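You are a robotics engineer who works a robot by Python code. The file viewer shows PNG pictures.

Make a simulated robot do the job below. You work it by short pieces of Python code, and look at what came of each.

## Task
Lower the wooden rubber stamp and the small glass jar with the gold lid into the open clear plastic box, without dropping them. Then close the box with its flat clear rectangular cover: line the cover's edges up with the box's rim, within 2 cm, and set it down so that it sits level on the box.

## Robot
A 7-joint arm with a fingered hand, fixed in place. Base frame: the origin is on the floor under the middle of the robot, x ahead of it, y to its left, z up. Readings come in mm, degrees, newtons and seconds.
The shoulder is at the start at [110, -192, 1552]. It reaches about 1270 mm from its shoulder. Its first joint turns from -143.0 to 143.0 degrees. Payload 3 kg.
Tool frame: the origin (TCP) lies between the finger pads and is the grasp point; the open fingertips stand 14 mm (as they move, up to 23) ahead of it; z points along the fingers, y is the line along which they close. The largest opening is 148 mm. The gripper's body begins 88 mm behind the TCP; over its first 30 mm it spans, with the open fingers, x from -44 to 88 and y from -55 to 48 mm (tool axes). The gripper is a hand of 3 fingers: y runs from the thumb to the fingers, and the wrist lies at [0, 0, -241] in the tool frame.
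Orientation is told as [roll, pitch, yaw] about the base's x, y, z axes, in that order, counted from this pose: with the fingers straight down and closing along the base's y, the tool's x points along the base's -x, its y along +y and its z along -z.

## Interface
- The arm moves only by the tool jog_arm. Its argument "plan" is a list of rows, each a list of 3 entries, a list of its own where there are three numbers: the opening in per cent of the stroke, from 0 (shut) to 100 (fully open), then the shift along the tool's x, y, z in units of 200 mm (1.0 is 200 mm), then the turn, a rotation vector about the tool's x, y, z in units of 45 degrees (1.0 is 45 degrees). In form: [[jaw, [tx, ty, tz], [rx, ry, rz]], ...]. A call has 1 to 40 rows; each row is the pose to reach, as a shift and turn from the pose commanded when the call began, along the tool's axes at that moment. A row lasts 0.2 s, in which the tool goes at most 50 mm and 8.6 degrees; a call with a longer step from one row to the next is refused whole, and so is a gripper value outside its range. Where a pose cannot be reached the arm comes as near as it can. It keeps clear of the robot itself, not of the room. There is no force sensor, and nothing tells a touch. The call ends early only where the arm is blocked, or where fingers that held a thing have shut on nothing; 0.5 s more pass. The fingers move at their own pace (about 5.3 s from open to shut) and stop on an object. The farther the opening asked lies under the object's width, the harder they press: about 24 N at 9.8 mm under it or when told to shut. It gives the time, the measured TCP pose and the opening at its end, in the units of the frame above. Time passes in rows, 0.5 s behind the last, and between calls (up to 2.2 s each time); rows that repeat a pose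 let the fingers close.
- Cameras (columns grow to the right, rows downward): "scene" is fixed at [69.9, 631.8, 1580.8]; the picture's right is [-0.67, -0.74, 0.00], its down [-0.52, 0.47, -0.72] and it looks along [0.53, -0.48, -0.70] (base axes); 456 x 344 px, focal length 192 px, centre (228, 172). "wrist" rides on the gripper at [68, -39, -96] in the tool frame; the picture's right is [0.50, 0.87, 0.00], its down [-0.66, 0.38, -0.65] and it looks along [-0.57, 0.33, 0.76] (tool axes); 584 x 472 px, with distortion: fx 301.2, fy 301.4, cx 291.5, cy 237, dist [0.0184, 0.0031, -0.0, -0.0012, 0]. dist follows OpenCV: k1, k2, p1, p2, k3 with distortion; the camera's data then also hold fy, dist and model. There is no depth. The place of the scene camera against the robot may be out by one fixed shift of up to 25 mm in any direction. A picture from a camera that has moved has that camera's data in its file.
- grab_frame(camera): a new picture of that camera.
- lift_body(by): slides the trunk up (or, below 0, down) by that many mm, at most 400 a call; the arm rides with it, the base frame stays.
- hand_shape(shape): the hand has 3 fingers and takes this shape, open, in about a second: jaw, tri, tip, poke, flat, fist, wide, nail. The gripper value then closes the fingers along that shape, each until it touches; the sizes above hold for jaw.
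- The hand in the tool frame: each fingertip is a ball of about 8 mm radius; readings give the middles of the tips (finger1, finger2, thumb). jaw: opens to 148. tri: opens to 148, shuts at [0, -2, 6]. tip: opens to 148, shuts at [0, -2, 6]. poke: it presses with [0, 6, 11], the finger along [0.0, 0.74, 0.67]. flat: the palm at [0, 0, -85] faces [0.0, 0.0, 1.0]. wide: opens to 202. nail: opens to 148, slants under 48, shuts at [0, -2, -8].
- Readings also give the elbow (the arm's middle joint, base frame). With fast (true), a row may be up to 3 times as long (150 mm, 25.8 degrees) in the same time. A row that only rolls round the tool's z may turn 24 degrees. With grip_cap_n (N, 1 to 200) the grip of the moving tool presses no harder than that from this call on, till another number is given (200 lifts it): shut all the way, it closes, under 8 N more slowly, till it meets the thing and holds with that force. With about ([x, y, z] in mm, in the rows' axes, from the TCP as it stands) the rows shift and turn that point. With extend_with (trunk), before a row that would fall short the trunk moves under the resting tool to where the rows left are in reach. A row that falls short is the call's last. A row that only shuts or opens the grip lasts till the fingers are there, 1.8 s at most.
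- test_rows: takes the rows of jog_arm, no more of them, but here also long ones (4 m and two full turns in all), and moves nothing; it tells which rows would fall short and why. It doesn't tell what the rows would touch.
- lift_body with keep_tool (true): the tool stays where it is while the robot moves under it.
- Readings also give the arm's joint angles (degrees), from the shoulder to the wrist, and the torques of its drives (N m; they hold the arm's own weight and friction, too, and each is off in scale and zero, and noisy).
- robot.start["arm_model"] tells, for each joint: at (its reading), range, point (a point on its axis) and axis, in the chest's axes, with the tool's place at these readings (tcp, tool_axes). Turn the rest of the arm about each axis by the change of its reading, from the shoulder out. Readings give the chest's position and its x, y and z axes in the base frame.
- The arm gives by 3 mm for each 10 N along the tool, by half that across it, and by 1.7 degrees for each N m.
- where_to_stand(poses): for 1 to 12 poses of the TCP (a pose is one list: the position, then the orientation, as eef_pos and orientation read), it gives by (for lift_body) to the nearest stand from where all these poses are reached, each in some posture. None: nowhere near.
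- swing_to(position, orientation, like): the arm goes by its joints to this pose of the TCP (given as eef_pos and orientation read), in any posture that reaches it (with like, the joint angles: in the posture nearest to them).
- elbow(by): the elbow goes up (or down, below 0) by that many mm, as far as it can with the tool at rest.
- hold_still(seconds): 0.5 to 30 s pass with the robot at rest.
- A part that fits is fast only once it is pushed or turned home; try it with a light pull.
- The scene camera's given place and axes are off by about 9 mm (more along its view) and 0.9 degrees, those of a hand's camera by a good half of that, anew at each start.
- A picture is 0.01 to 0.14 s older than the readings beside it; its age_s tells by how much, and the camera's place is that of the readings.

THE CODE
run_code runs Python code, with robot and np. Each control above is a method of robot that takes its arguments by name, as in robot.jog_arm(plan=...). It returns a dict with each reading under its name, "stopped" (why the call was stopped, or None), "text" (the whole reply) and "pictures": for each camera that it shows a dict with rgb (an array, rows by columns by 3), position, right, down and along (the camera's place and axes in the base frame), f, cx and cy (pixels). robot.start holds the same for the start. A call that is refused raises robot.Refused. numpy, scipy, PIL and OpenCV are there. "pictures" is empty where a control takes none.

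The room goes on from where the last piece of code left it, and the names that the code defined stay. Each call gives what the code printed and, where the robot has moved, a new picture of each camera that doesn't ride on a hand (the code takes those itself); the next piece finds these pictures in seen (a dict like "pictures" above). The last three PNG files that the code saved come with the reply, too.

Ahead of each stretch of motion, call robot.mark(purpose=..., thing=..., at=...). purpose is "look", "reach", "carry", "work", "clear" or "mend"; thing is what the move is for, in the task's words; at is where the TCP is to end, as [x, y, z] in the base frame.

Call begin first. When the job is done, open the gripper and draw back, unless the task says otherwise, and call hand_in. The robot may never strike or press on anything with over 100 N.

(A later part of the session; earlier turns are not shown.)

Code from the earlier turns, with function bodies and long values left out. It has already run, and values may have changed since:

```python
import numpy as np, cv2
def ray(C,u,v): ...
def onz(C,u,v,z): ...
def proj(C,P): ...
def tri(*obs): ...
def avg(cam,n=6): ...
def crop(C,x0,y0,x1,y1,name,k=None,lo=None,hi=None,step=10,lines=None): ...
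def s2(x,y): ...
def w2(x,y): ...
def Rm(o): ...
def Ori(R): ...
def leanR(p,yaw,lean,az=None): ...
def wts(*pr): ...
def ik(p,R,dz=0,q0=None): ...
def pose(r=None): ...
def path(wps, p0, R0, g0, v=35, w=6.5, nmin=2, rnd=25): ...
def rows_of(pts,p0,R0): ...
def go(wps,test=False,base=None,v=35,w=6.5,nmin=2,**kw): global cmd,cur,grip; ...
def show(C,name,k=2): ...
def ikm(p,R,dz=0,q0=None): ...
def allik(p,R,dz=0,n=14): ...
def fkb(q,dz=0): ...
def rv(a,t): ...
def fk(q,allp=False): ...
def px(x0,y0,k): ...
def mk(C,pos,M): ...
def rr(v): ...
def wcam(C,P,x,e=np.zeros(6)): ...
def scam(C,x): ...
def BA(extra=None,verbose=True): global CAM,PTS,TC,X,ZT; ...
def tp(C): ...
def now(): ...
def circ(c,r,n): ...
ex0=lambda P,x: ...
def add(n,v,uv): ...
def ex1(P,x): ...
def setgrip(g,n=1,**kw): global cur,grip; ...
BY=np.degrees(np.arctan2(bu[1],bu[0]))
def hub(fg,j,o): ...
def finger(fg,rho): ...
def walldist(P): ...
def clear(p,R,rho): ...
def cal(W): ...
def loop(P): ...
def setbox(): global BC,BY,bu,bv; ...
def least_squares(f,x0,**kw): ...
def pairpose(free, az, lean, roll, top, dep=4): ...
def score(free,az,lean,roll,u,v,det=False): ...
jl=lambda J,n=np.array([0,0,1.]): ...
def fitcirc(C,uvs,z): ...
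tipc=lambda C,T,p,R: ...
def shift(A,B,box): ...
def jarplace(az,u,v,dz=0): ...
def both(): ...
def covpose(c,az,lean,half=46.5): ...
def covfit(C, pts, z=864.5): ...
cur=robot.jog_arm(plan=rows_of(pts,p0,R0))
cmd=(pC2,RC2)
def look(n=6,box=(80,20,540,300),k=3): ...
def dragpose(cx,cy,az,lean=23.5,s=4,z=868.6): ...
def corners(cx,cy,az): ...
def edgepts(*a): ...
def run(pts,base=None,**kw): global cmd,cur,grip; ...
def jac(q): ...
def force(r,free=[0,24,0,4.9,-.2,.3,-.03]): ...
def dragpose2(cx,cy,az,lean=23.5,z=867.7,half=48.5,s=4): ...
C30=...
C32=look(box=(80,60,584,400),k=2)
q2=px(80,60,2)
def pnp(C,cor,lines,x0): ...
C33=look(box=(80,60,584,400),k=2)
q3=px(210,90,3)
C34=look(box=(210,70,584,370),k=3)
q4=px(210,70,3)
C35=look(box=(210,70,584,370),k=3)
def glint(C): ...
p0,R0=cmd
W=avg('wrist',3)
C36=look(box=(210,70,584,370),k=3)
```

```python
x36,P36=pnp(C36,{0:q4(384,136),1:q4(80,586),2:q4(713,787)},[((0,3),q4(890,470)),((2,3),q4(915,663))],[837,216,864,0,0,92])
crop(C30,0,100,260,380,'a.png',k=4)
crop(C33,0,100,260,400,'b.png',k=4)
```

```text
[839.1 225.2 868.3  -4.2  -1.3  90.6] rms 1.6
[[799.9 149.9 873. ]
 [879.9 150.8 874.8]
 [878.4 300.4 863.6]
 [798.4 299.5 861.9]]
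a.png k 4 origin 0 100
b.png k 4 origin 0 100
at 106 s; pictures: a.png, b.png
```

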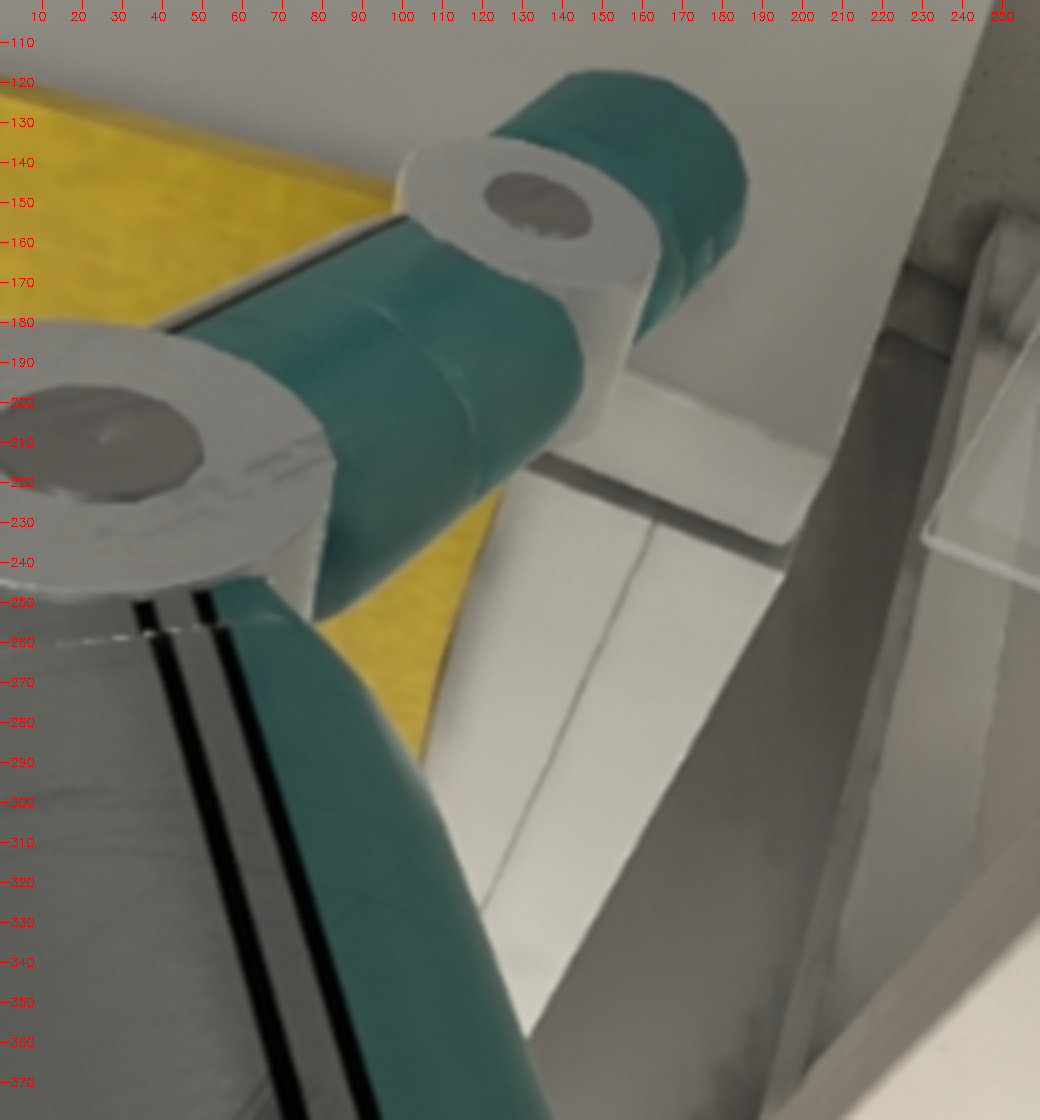

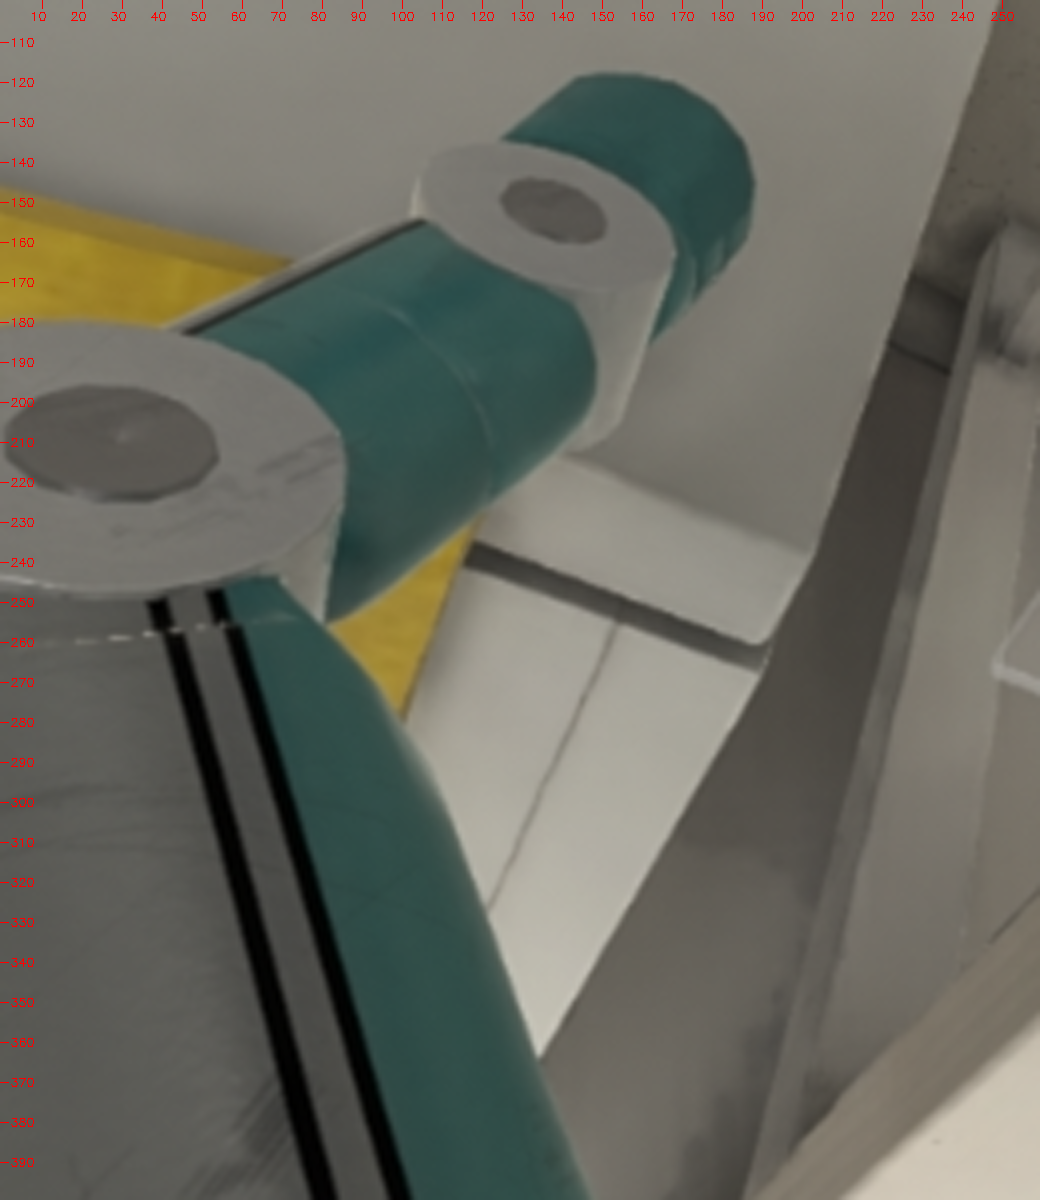

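```python
q5=px(0,100,4);q6=px(180,0,5)
for n,a,b,c in [('door corner',(832,460),(815,555),(306,663)),('carcass corner',(787,572),(764,674),(287,719)),('seam',(657,522),(617,621),(233,694))]:
    print(n,*tri((C30,*q5(*a)),(C33,*q5(*b)),(CAM['W0'],*q6(*c))))
print('cloth',tri((C32,*q2(110,250)),(CAM['W0'],*q6(226,570))))
print([onz(C33,*q5(*q),862).round(1) for q in [(465,565),(405,720)]])
```

```text
door corner [882.6 128.3 853.8] [0.5, 0.4, 0.3]
carcass corner [900.5 129.8 858.5] [0.5, 0.5, 0.1]
seam [902.1 111.7 857.4] [0.6, 0.6, 0.2]
cloth (array([868.8,  95.6, 853.7]), [0.0, 0.0])
[array([897.3,  94.7, 862. ]), array([928.8,  93.6, 862. ])]
at 106 s; pictures: none, as the robot has not moved
```

```python
print([onz(C33,*q3(*q),860.3)[:2].round(1).tolist() for q in [(365,612),(595,400),(735,262),(1040,15),(100,835)]])
print([onz(C33,*q3(*q),864.2)[:2].round(1).tolist() for q in [(421,101),(116,537),(756,782)]])
robot.mark(purpose='mend',thing='flat clear rectangular cover',at=[839,149,871])
p0,R0=cmd
run([(p0+[0,-2,-1],R0,52),(p0+[0,-6,-3.5],R0,54),(p0+[0,-10,-6],R0,55),(p0+[0,-13,-8],R0,55),(p0+[0,-14.5,-8.7],R0,55)],grip_cap_n=8)
_=avg('wrist',6)
C37=look(box=(210,70,584,370),k=3)
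```

```text
[[878.6, 201.2], [821.6, 200.5], [796.0, 199.0], [759.9, 201.9], [981.5, 197.5]]
[[799.9, 150.2], [880.4, 152.6], [877.2, 303.4]]
t: 108.4
eef_pos: [838.3, 148.2, 871.4]
orientation: [0.0, 0.1, 1.5]
gripper_width: 84.9
shape: jaw
fingertips: [[45.8, 25.5, 6.7], [-45.6, 25.4, 6.3], [0.3, -48.5, 5.9]]
joint angles: [5.9, 33.6, -21.5, -3.0, 7.3, -28.7, -55.3]
joint torques: [-0.12, 20.76, 1.98, 4.9, -0.03, 0.15, -0.06]
elbow: [632.6, 0.7, 1236.9]
joints allow a turn about the tool's z of: [230.0, -110.0]
trunk travel left (down, up): [-488.0, 402.0]
chest position: [2.9, -0.7, 1286.2]
chest axes: [[1.0, 0.0, -0.0024], [0.0, 1.0, 0.0005], [0.0024, -0.0005, 1.0]]
[838.9 148.2 871. ] [0.  0.1 1.5] [[792.5, 172.5, 864.4], [883.8, 174.8, 864.6], [839.9, 99.7, 865.1]]
a.png k 3 origin 210 70
at 108 s; pictures: scene, a.png
```

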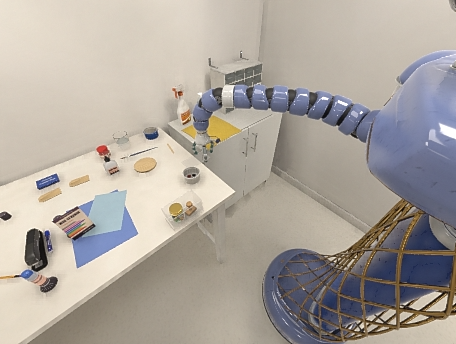

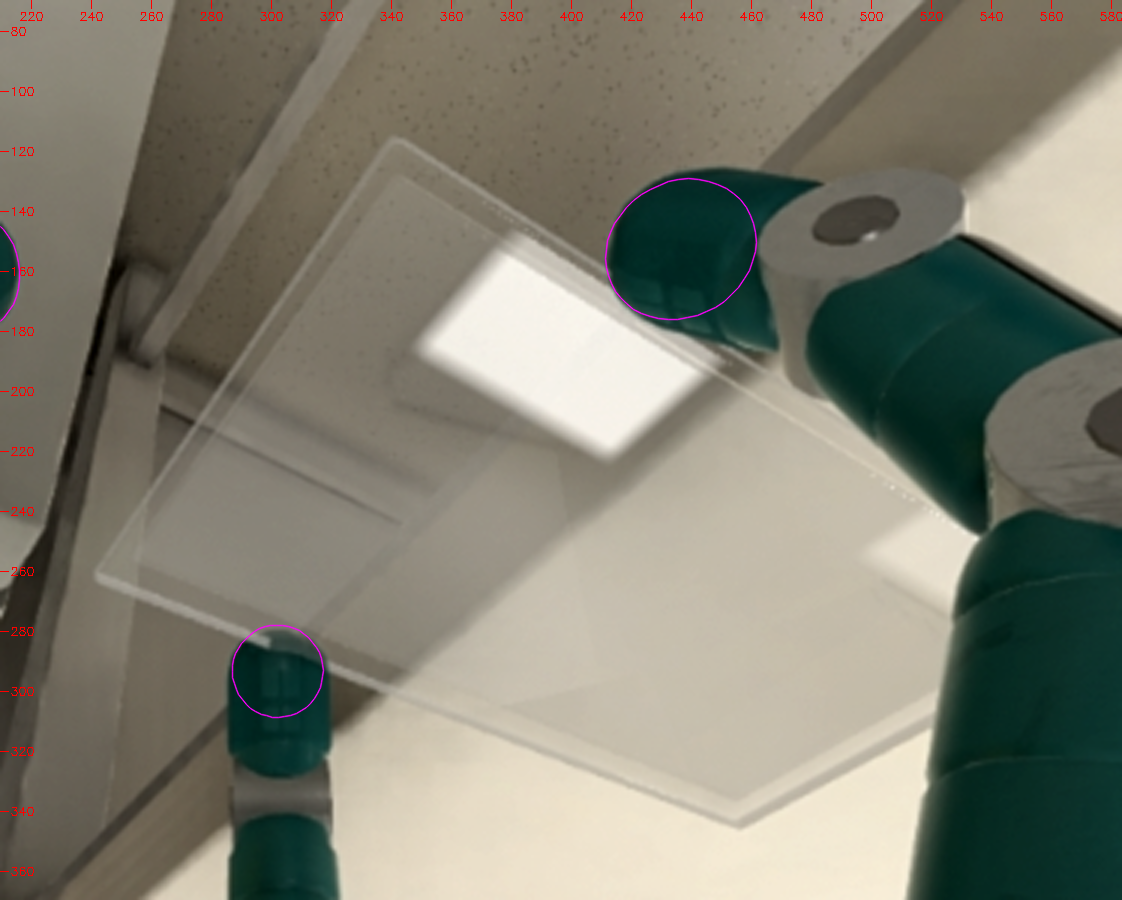

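```python
print([onz(C37,*q4(*q),860.3)[:2].round(1).tolist() for q in [(120,895),(385,697),(600,510),(765,352),(1000,155),(1115,62)]])
c=np.array([onz(C37,*q4(*q),864.2) for q in [(398,141),(95,579),(739,828)]]);print(c,(c[0]+c[2])/2)
```

```text
[[982.6, 192.4], [884.3, 199.6], [828.8, 199.0], [797.0, 196.7], [766.2, 197.2], [754.6, 197.7]]
[[799.7 136.3 864.2]
 [880.2 137.5 864.2]
 [876.8 287.9 864.2]] [838.2 212.1 864.2]
at 108 s; pictures: none, as the robot has not moved
```

```python
p0,R0=cmd;R1=rr([0,0,-.6])@R0
robot.mark(purpose='reach',thing='flat clear rectangular cover',at=[839,165,871])
run([(p0+[0,-2,0],R0,56),(p0+[0,-2.5,0],R0,60),(p0+[0,-3,0],R0,64),(p0+[0,-2.8,0],R0,68),(p0+[0,-2.5,0],R0,69),(p0+[0,-1,0],R1,69),(p0+[.3,4,0],R1,69),(p0+[.3,10,0],R1,69),(p0+[.3,13.3,0],R1,69)])
C38=look(box=(80,40,584,370),k=2);print(force(cur,[0,21,1.9,4.7,0,.1,0]))
```

```text
t: 111.8
eef_pos: [839.8, 162.9, 872.4]
orientation: [0.1, 0.1, 1.0]
gripper_width: 102.3
shape: jaw
fingertips: [[50.6, 29.3, 5.4], [-51.2, 28.2, 5.7], [-0.4, -59.1, 5.7]]
joint angles: [3.0, 33.0, -20.0, -2.3, 5.8, -29.3, -54.5]
joint torques: [0.34, 20.26, 1.09, 4.73, 0.11, 0.19, -0.02]
elbow: [631.9, 13.2, 1231.0]
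joints allow a turn about the tool's z of: [240.0, -110.0]
trunk travel left (down, up): [-488.0, 402.0]
chest position: [2.8, -0.7, 1286.2]
chest axes: [[1.0, -0.0001, -0.0023], [0.0001, 1.0, 0.0005], [0.0023, -0.0005, 1.0]]
[839.5 162.8 871.9] [0.1 0.2 1. ] [[788.4, 191.2, 866.7], [890.2, 191.9, 866.1], [840.9, 103.7, 866.1]]
a.png k 2 origin 80 40
[ 0.1 -0.4  0.3]
at 112 s; pictures: scene, a.png
```

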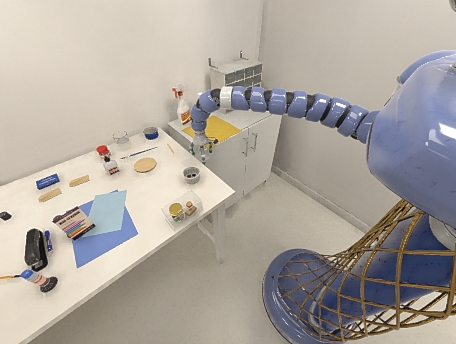

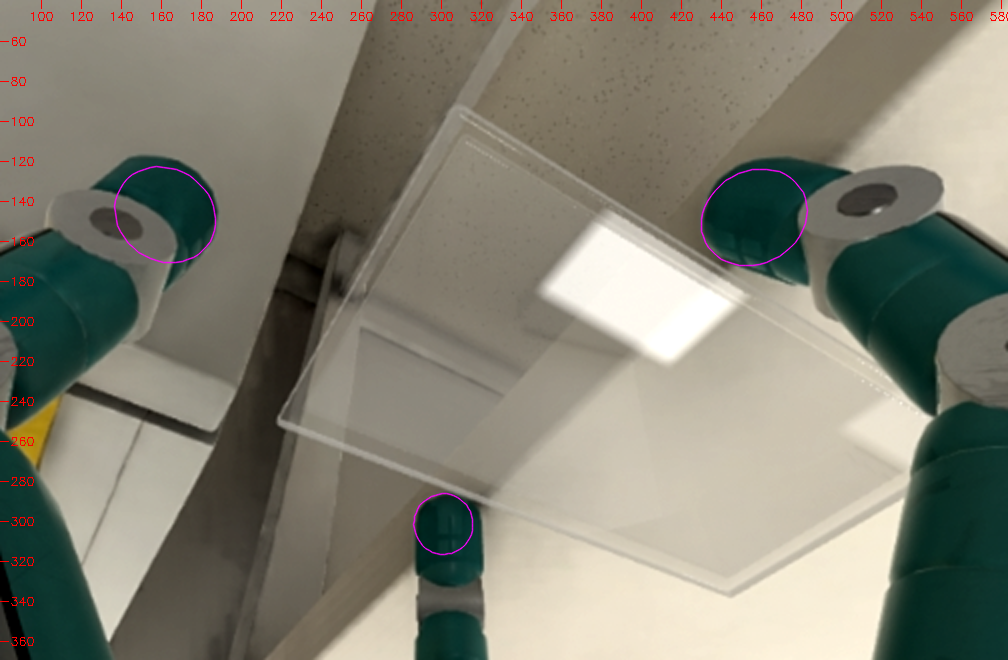

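```python
q7=px(80,40,2)
c=np.array([onz(C38,*q7(*q),864.2) for q in [(459,107),(277,425),(731,597)]]);print(c,(c[0]+c[2])/2)
p0,R0=cmd
run([(p0+[-.3,.3,-.7],R0,66),(p0+[-.6,1.5,-1.1],R0,62.5),(p0+[-.7,2.5,-1.1],R0,59),(p0+[-.7,3.5,-1.1],R0,55),(p0+[-.7,4.2,-1.1],R0,51),(p0+[-.7,4.2,-1.1],R0,40)],grip_cap_n=9)
_=avg('wrist',8)
C39=look(box=(150,70,584,370),k=3);print(force(cur,[0,21,1.9,4.7,0,.1,0]))
```

```text
[[800.  138.1 864.2]
 [880.6 139.7 864.2]
 [877.1 291.  864.2]] [838.5 214.6 864.2]
t: 114.0
eef_pos: [839.5, 168.1, 870.6]
orientation: [0.1, 0.1, 1.0]
gripper_width: 75.2
shape: jaw
fingertips: [[46.0, 20.9, 5.3], [-45.1, 20.4, 5.8], [0.0, -39.7, 4.9]]
joint angles: [3.5, 31.3, -20.3, 0.2, 2.5, -31.2, -53.8]
joint torques: [0.29, 21.33, 0.53, 4.99, -0.03, 0.15, -0.03]
elbow: [630.8, 10.5, 1209.7]
joints allow a turn about the tool's z of: [240.0, -110.0]
trunk travel left (down, up): [-488.0, 402.0]
chest position: [2.9, -0.6, 1286.2]
chest axes: [[1.0, 0.0, -0.0023], [0.0, 1.0, 0.0005], [0.0023, -0.0005, 1.0]]
[838.9 167.4 870.6] [0.1 0.2 1. ] [[792.5, 187.5, 865.5], [883.6, 188.6, 864.7], [839.6, 127.7, 865.6]]
a.png k 3 origin 150 70
[ 0.6 -0.4 -0.5]
at 114 s; pictures: scene, a.png
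```

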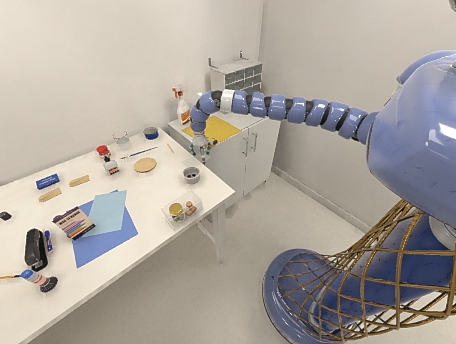

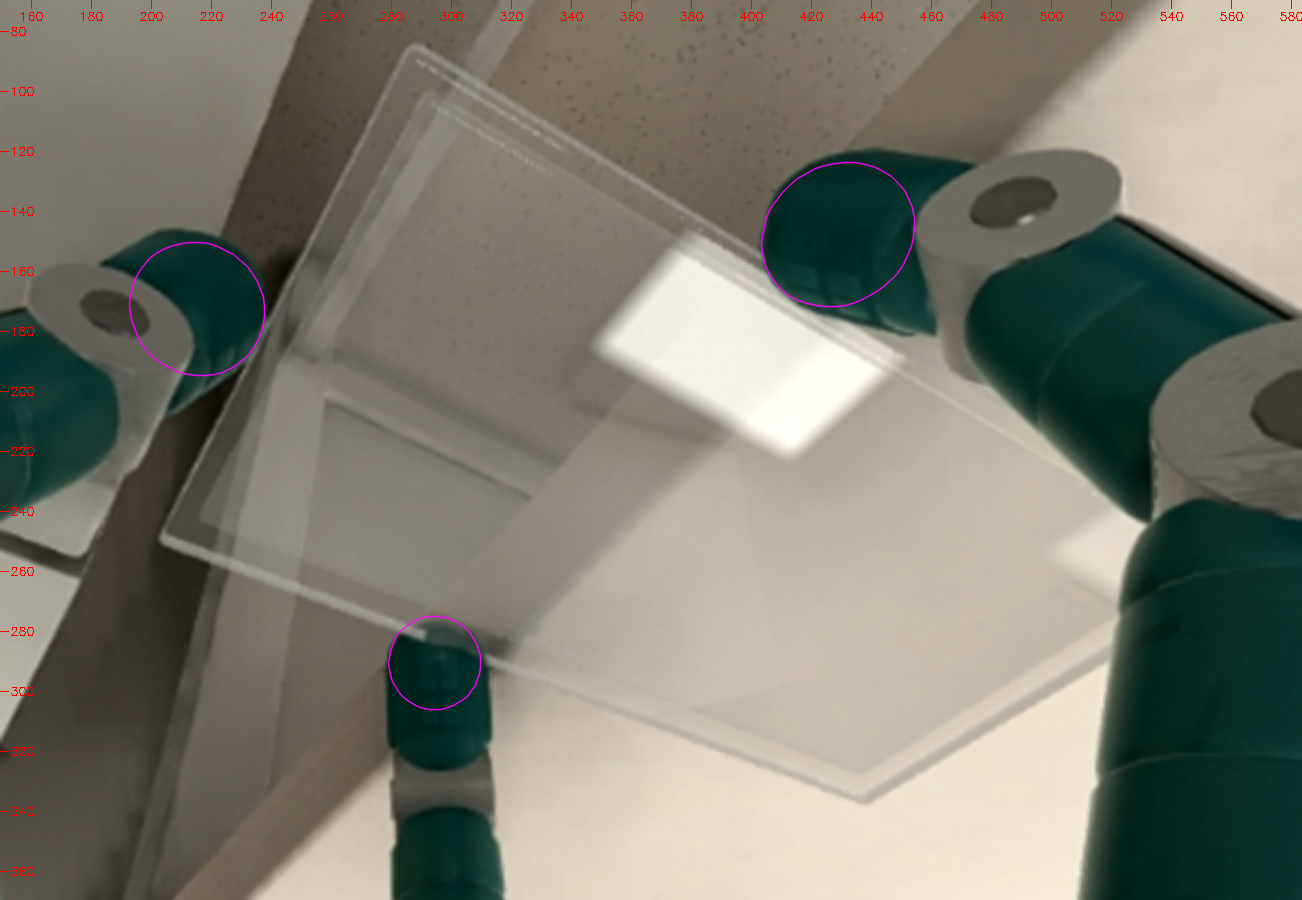

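```python
q8=px(150,70,3)
c=np.array([onz(C39,*q8(*q),864.2) for q in [(412,50),(159,542),(866,803)]]);print(c,(c[0]+c[2])/2)
setgrip(33.5)
_=avg('wrist',8)
C40=look(box=(150,70,584,370),k=3);print(force(cur,[0,21,1.9,4.7,0,.1,0]))
```

```text
[[801.  135.5 864.2]
 [881.3 137.5 864.2]
 [876.7 289.1 864.2]] [838.9 212.3 864.2]
t: 114.4
eef_pos: [839.5, 168.1, 870.6]
orientation: [0.1, 0.1, 1.0]
gripper_width: 75.2
shape: jaw
fingertips: [[46.0, 20.9, 5.3], [-45.1, 20.4, 5.8], [0.0, -39.7, 4.9]]
joint angles: [3.5, 31.3, -20.3, 0.2, 2.5, -31.2, -53.8]
joint torques: [0.02, 21.21, 0.59, 4.7, -0.02, 0.11, -0.05]
elbow: [630.8, 10.5, 1209.7]
joints allow a turn about the tool's z of: [240.0, -110.0]
trunk travel left (down, up): [-488.0, 402.0]
chest position: [2.9, -0.6, 1286.2]
chest axes: [[1.0, 0.0, -0.0023], [0.0, 1.0, 0.0005], [0.0023, -0.0005, 1.0]]
[838.9 167.4 870.6] [0.1 0.2 1. ] [[792.5, 187.5, 865.5], [883.6, 188.6, 864.7], [839.6, 127.7, 865.6]]
a.png k 3 origin 150 70
[ 0.7 -0.3 -0.4]
at 114 s; pictures: scene, a.png
```

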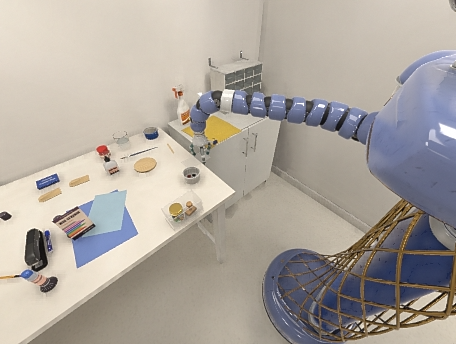

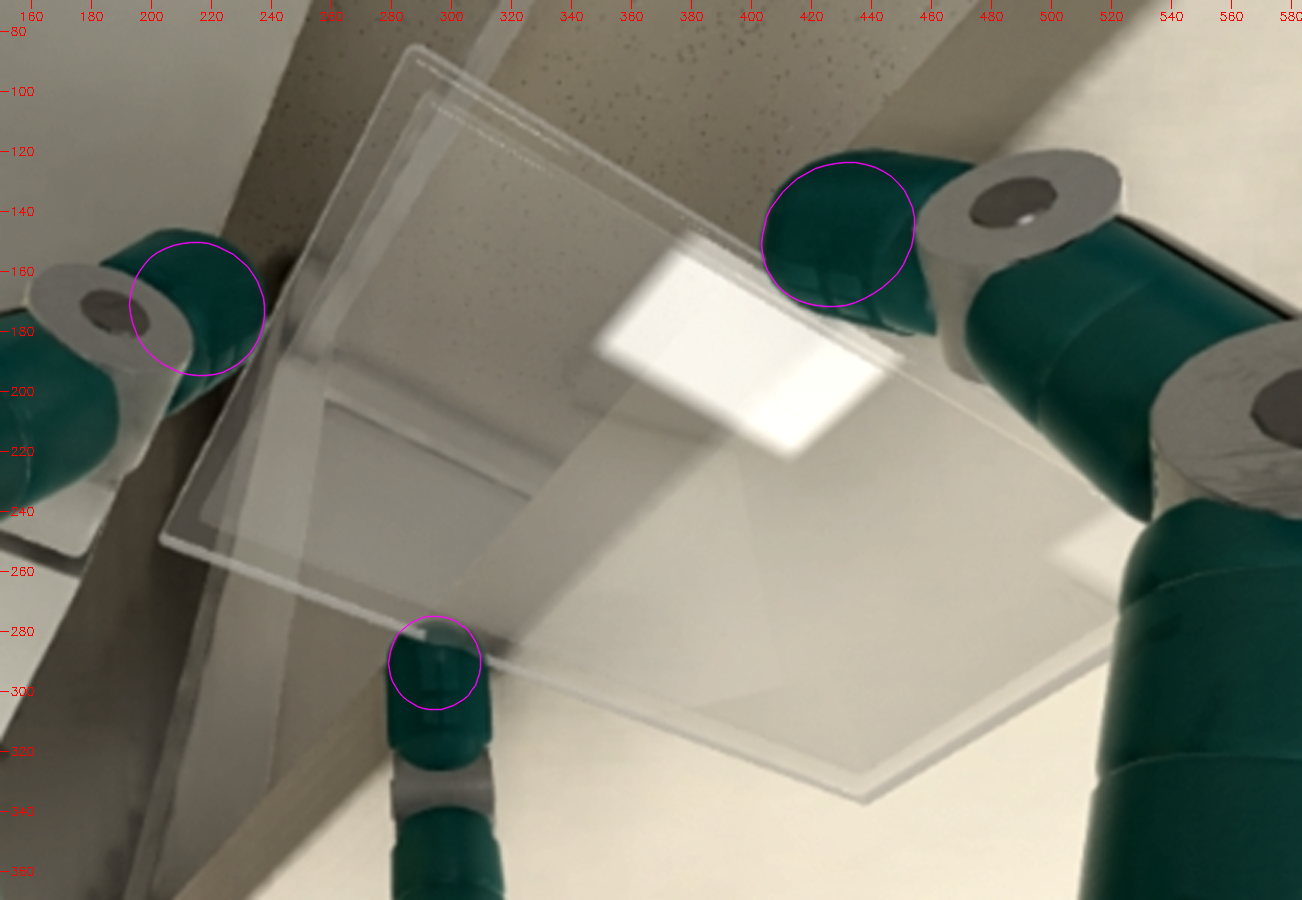

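```python
setgrip(33.5,grip_cap_n=14)
_=avg('wrist',8)
C41=look(box=(150,70,584,370),k=3);print(force(cur,[0,21,1.9,4.7,0,.1,0]))
print('thumb',shift(C40,C41,(160,140,235,205)),'f1',shift(C40,C41,(420,115,525,180)),'f2',shift(C40,C41,(275,285,320,350)),'corner',shift(C40,C41,(270,75,310,115)))
```

```text
t: 115.1
eef_pos: [839.6, 168.1, 870.6]
orientation: [0.1, 0.1, 1.0]
gripper_width: 73.3
shape: jaw
fingertips: [[44.9, 20.3, 6.0], [-45.4, 19.8, 6.6], [0.6, -37.7, 4.9]]
joint angles: [3.5, 31.3, -20.3, 0.2, 2.5, -31.2, -53.8]
joint torques: [-0.08, 21.57, 0.6, 5.14, -0.08, 0.11, -0.02]
elbow: [630.8, 10.5, 1209.7]
joints allow a turn about the tool's z of: [240.0, -110.0]
trunk travel left (down, up): [-488.0, 402.0]
chest position: [2.9, -0.6, 1286.2]
chest axes: [[1.0, 0.0, -0.0023], [0.0, 1.0, 0.0005], [0.0023, -0.0005, 1.0]]
[839.  167.3 870.6] [0.1 0.2 1. ] [[793.7, 186.8, 864.8], [884.0, 187.9, 863.9], [839.0, 129.6, 865.6]]
a.png k 3 origin 150 70
[ 0.7 -0.4 -0.6]
thumb [4.4 2. ] f1 [-1.5 -1. ] f2 [-0.2 -0.8] corner [ 0.1 -0.2]
at 115 s; pictures: scene, a.png
```

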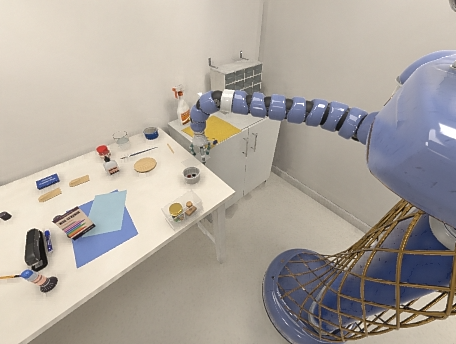

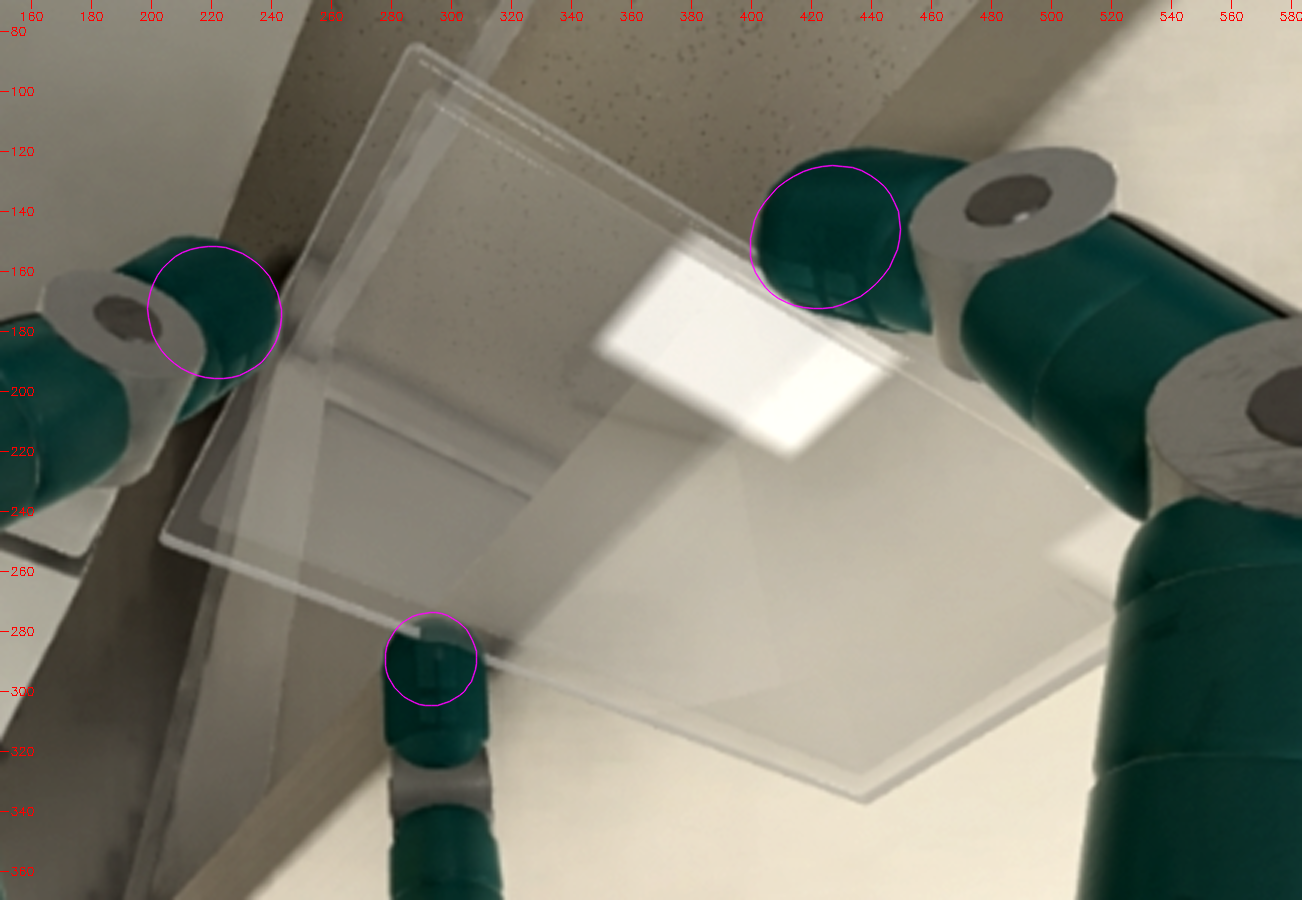

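```python
robot.mark(purpose='carry',thing='flat clear rectangular cover',at=[566,417,950])
p0,R0=cmd
run([(p0+[0,0,1.5],R0,33.5),(p0+[0,0,4],R0,33.5),(p0+[0,0,6],R0,33.5)])
Wa=avg('wrist',1);_=avg('wrist',8)
C42=look(box=(150,70,584,370),k=3)
for A,B in ((C41,Wa),(Wa,C42)):
    print('thumb',shift(A,B,(160,140,235,205)),'f1',shift(A,B,(420,115,525,180)),'glint',shift(A,B,(335,160,440,235)),'corner',shift(A,B,(270,75,310,115)),'far',shift(A,B,(405,310,470,350)))
```

```text
t: 116.1
eef_pos: [837.0, 167.5, 875.7]
orientation: [0.0, 0.1, 1.0]
gripper_width: 73.3
shape: jaw
fingertips: [[44.9, 20.3, 6.0], [-45.4, 19.8, 6.6], [0.6, -37.7, 4.9]]
joint angles: [3.7, 31.4, -20.4, 0.3, 2.7, -31.4, -53.7]
joint torques: [-0.38, 21.67, 0.76, 5.23, 0.05, 0.28, -0.09]
elbow: [628.0, 13.4, 1211.5]
joints allow a turn about the tool's z of: [240.0, -110.0]
trunk travel left (down, up): [-488.0, 402.0]
chest position: [2.9, -0.6, 1286.2]
chest axes: [[1.0, 0.0, -0.0023], [0.0, 1.0, 0.0005], [0.0023, -0.0005, 1.0]]
[837.2 167.2 875.5] [0.1 0.2 1. ] [[791.9, 186.8, 869.6], [882.2, 187.8, 868.7], [837.2, 129.5, 870.5]]
a.png k 3 origin 150 70
thumb [0.6 0.1] f1 [-0.2  0.1] glint [-0.2  0.8] corner [0.1 0.2] far [ 0.1 -1.4]
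thumb [ 0.6 -0. ] f1 [ 0.  -0.1] glint [-0.   0.5] corner [-0.  -0.1] far [-0.2  0.1]
at 116 s; pictures: scene, a.png
```

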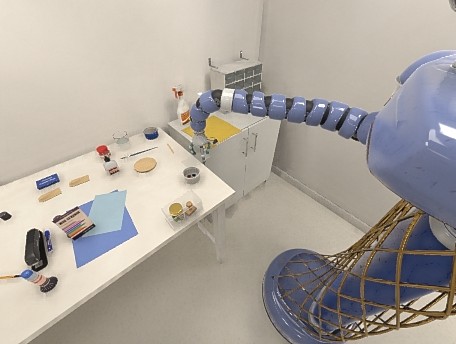

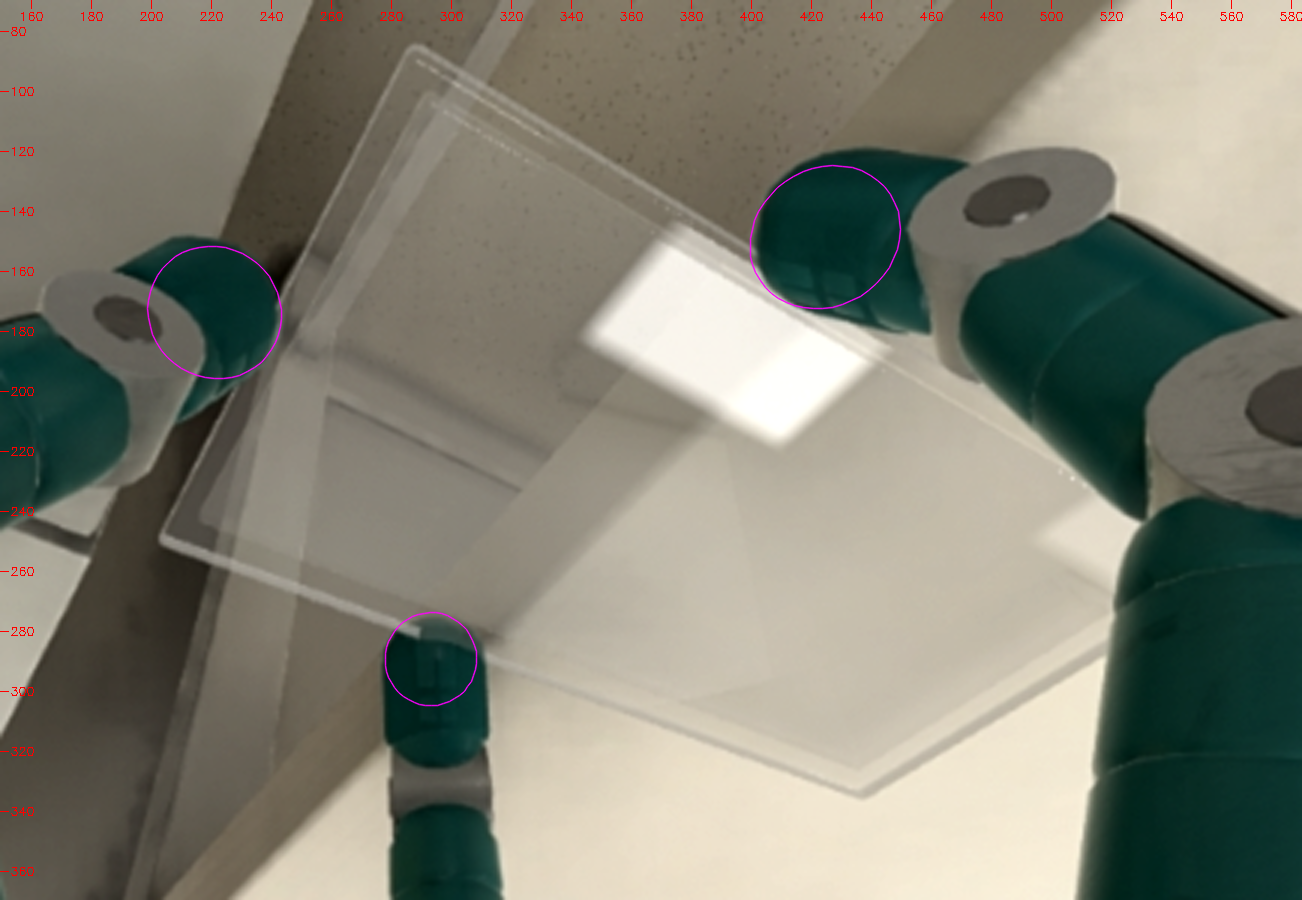

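```python
def gl(C):
    g=C['rgb'].astype(np.float32).mean(2);g=cv2.GaussianBlur(g,(0,0),.8);sub=g[110:240,300:470];m=(sub>np.percentile(sub,92)-15).astype(np.uint8)
    return m
p0,R0=cmd
wp=[(p0+[0,8,10],R0,33.5,8),(p0+[-6,45,28],R0,33.5,14)]
go(wp,base=cmd)
_=avg('wrist',8)
C43=look(box=(150,70,584,370),k=3)
print('thumb',shift(C42,C43,(160,140,235,205)),'far',shift(C42,C43,(405,310,470,350)))
RIM=np.array([[607.3,386.6,940.7],[529,384.6,940.7],[524.8,535.8,940.7],[603.2,538,940.7]]);setbox()
RB=Rm([0,0,BY-90-.7])
wp=[([815,240,935],R0,33.5,18),([700,330,975],RB,33.5,28),([575,410,978],RB,33.5,28),([567,416.5,968],RB,33.5,8)]
pts=go(wp+[([567,416.5,947],RB,33.5,8)],base=both(),test=True)
print([p.round().tolist() for p,R,g in pts])
```

```text
7 rows
t: 118.0
eef_pos: [831.7, 212.0, 905.7]
orientation: [0.0, 0.1, 1.0]
gripper_width: 73.5
shape: jaw
fingertips: [[45.5, 20.6, 5.2], [-45.1, 20.7, 5.4], [-0.4, -37.2, 5.3]]
joint angles: [-5.9, 31.7, -15.9, 0.8, 2.7, -32.6, -53.0]
joint torques: [0.33, 23.64, 0.46, 5.59, 0.02, 0.26, -0.02]
elbow: [625.2, 52.6, 1226.8]
joints allow a turn about the tool's z of: [240.0, -110.0]
trunk travel left (down, up): [-488.0, 402.0]
chest position: [2.9, -0.4, 1286.2]
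chest axes: [[1.0, 0.0, -0.0023], [0.0, 1.0, 0.0003], [0.0023, -0.0003, 1.0]]
[831.7 212.2 905.1] [0.  0.2 1. ] [[785.8, 232.0, 900.1], [876.4, 233.7, 899.5], [832.7, 175.0, 899.8]]
a.png k 3 origin 150 70
thumb [1.2 0.3] far [ 0.8 -0.8]
[566.1 461.2 940.7] 91.57116907779415
20 rows every row is in reach
fingertips at the last pose, as now bent (base frame): [[522.0, 437.0, 939.0], [612.0, 438.0, 940.0], [568.0, 380.0, 940.0]]
[[829.0, 216.0, 909.0], [825.0, 223.0, 917.0], [816.0, 235.0, 928.0], [802.0, 249.0, 938.0], [784.0, 264.0, 946.0], [763.0, 280.0, 953.0], [742.0, 297.0, 960.0], [722.0, 313.0, 967.0], [700.0, 329.0, 973.0], [678.0, 344.0, 975.0], [655.0, 359.0, 976.0], [632.0, 374.0, 977.0], [609.0, 388.0, 977.0], [589.0, 401.0, 977.0], [576.0, 410.0, 974.0], [569.0, 415.0, 969.0], [567.0, 416.0, 962.0], [567.0, 416.0, 955.0], [567.0, 416.0, 950.0], [567.0, 416.0, 947.0]]
at 118 s; pictures: scene, a.png
```

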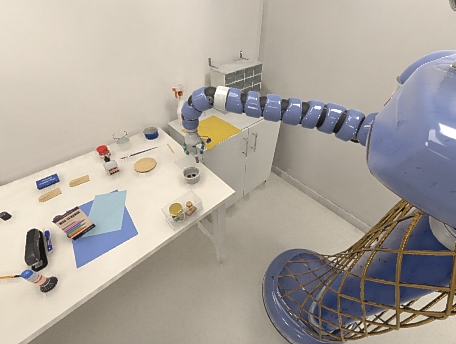

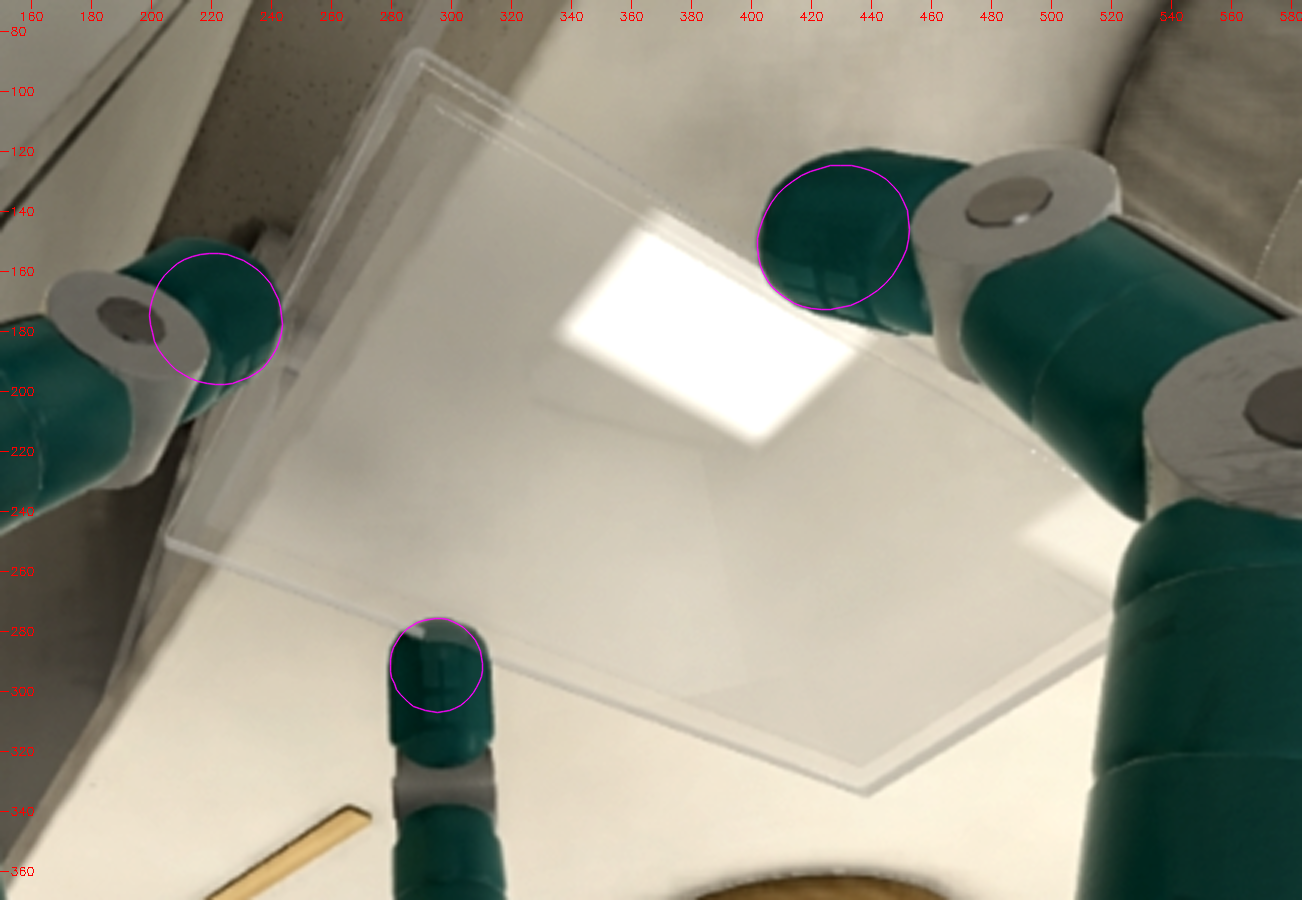

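```python
go(wp,base=both())
C44=look(n=8,box=(150,50,584,370),k=3)
crop(C44,150,50,584,370,'b.png',k=3,step=20,lo=80,hi=235,lines=[loop(RIM)])
```

```text
17 rows
t: 121.9
eef_pos: [568.2, 417.6, 967.1]
orientation: [0.1, -0.4, 1.0]
gripper_width: 73.6
shape: jaw
fingertips: [[44.9, 22.7, 6.3], [-45.1, 20.7, 5.4], [-0.4, -37.1, 3.5]]
joint angles: [-7.1, 30.7, -30.8, 5.4, 1.8, -37.4, -21.4]
joint torques: [-0.28, 16.49, 0.39, 5.52, 0.03, 0.2, -0.07]
elbow: [474.2, 171.0, 1235.0]
joints allow a turn about the tool's z of: [190.0, -150.0]
trunk travel left (down, up): [-488.0, 402.0]
chest position: [2.1, 0.3, 1286.2]
chest axes: [[1.0, 0.0, -0.0017], [0.0, 1.0, -0.0002], [0.0017, 0.0002, 1.0]]
[567.9 416.6 966.4] [ 0.  -0.3  0.9] [[522.7, 438.6, 959.9], [612.7, 438.0, 961.2], [569.0, 379.5, 962.9]]
a.png k 3 origin 150 50
b.png k 3 origin 150 50
at 122 s; pictures: scene, a.png, b.png
```

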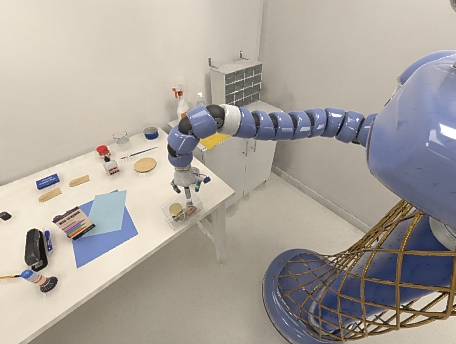

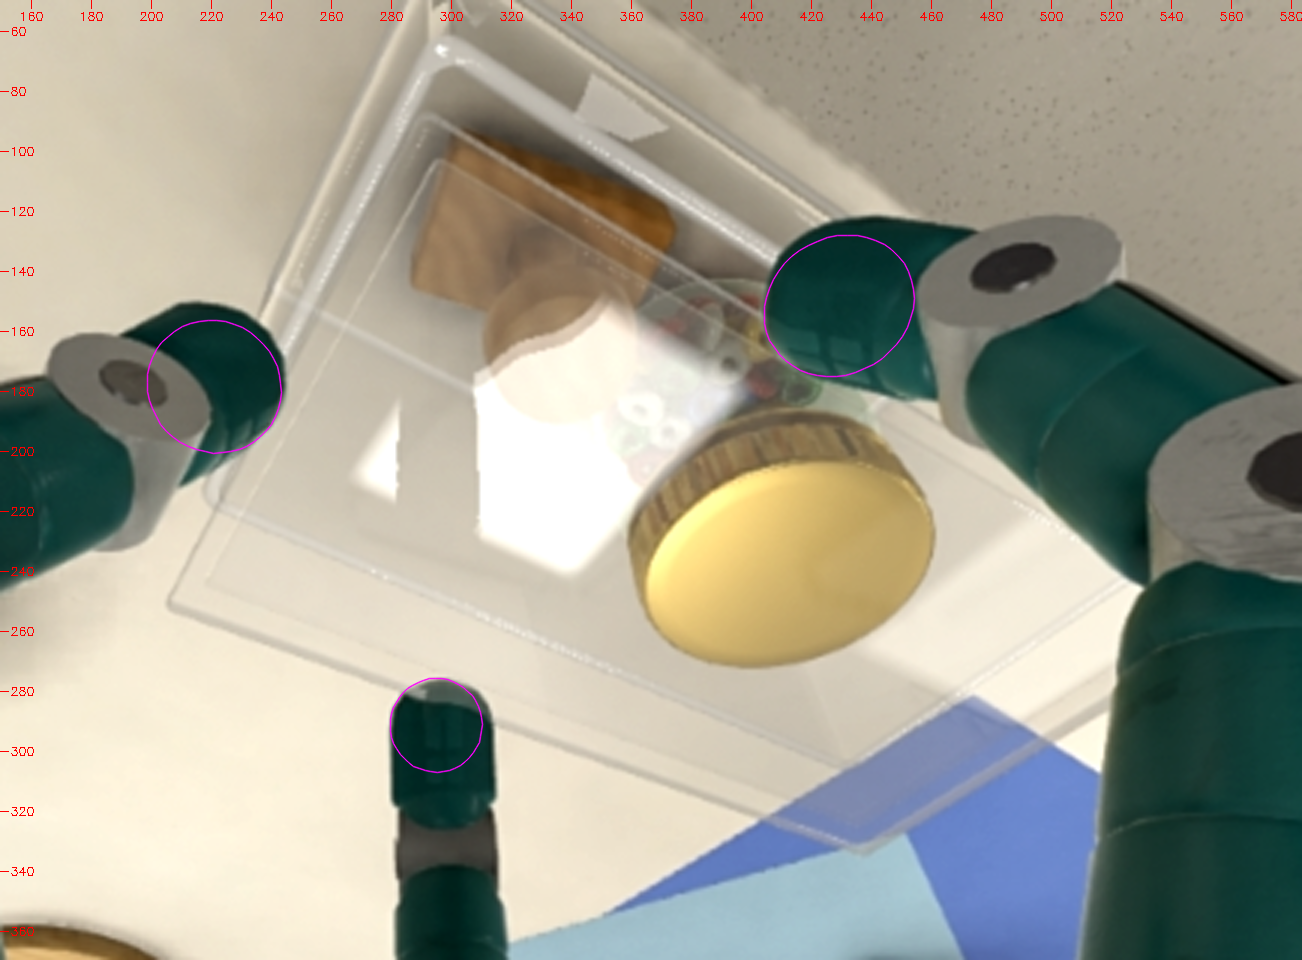

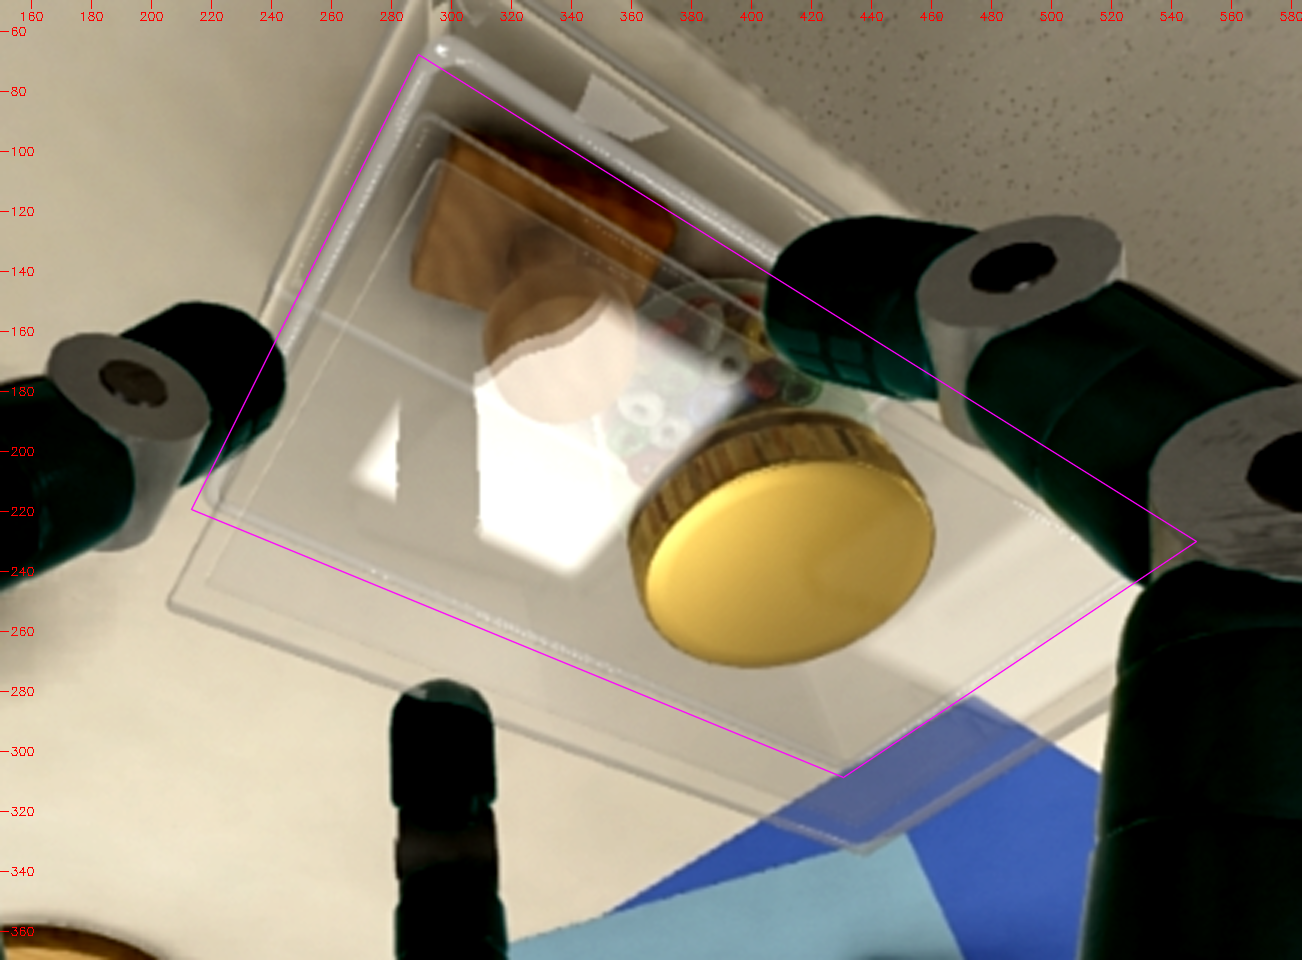

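```python
q9=px(150,50,3);p,R=both()
for zr in (940,941,942):
    r=np.array([onz(C44,*q9(*q),zr) for q in [(440,38),(203,503),(845,769)]]);print(zr,(r[0]+r[2])/2,np.linalg.norm(r[1]-r[0]).round(1),np.linalg.norm(r[2]-r[1]).round(1),np.degrees(np.arctan2(*(r[2]-r[1])[[1,0]])).round(1))
c=np.array([onz(C44,*q9(*q),(p+R@t)[2]) for q,t in [((426,117),[40,-31,5.9]),((166,606),[-40,-31,5.9]),((865,857),[-40,120,8.2])]]);print(c,(c[0]+c[2])/2,np.linalg.norm(c[1]-c[0]).round(1),np.linalg.norm(c[2]-c[1]).round(1),np.degrees(np.arctan2(*(c[2]-c[1])[[1,0]])).round(1))
```

```text
940 [564.  461.6 940. ] 79.2 149.3 91.5
941 [563.5 460.8 941. ] 78.6 148.1 91.5
942 [563.  460.1 942. ] 77.9 146.8 91.5
[[529.7 386.3 960.3]
 [610.3 387.9 960.7]
 [606.2 539.  958.4]] [568.  462.7 959.4] 80.6 151.3 91.6
at 122 s; pictures: none, as the robot has not moved
```

```python
p0,R0=cmd;R1=rr([.4,.3,0])@R0
robot.mark(purpose='carry',thing='flat clear rectangular cover',at=[564,416,951])
run([(p0+[-1.5,-.5,-2],R0,33.5),(p0+[-3.5,-1.1,-6],R1,33.5),(p0+[-4.2,-1.4,-9.5],R1,33.5),(p0+[-4.2,-1.4,-11.5],R1,33.5)])
C45=look(n=8,box=(150,50,584,370),k=3);print(force(cur,[-.2,16.5,.4,5.5,0,.2,-.05]))
```

```text
t: 123.3
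eef_pos: [562.8, 416.2, 955.8]
orientation: [0.3, 0.1, 0.8]
gripper_width: 73.5
shape: jaw
fingertips: [[44.9, 22.7, 6.3], [-44.5, 21.3, 6.1], [0.3, -37.2, 5.6]]
joint angles: [-4.6, 32.6, -32.2, 3.1, 7.3, -35.1, -20.2]
joint torques: [0.19, 13.99, 2.13, 7.86, -0.15, -0.06, -0.05]
elbow: [475.7, 166.8, 1251.1]
joints allow a turn about the tool's z of: [190.0, -150.0]
trunk travel left (down, up): [-488.0, 402.0]
chest position: [1.3, 0.3, 1286.1]
chest axes: [[1.0, 0.0, -0.0017], [0.0, 1.0, -0.0002], [0.0017, 0.0002, 1.0]]
[563.3 415.2 955.1] [0.3 0.1 0.9] [[518.0, 437.3, 949.0], [607.4, 437.2, 949.0], [563.5, 378.1, 949.3]]
a.png k 3 origin 150 50
[-0.9 -1.3  0.8]
at 123 s; pictures: scene, a.png
```

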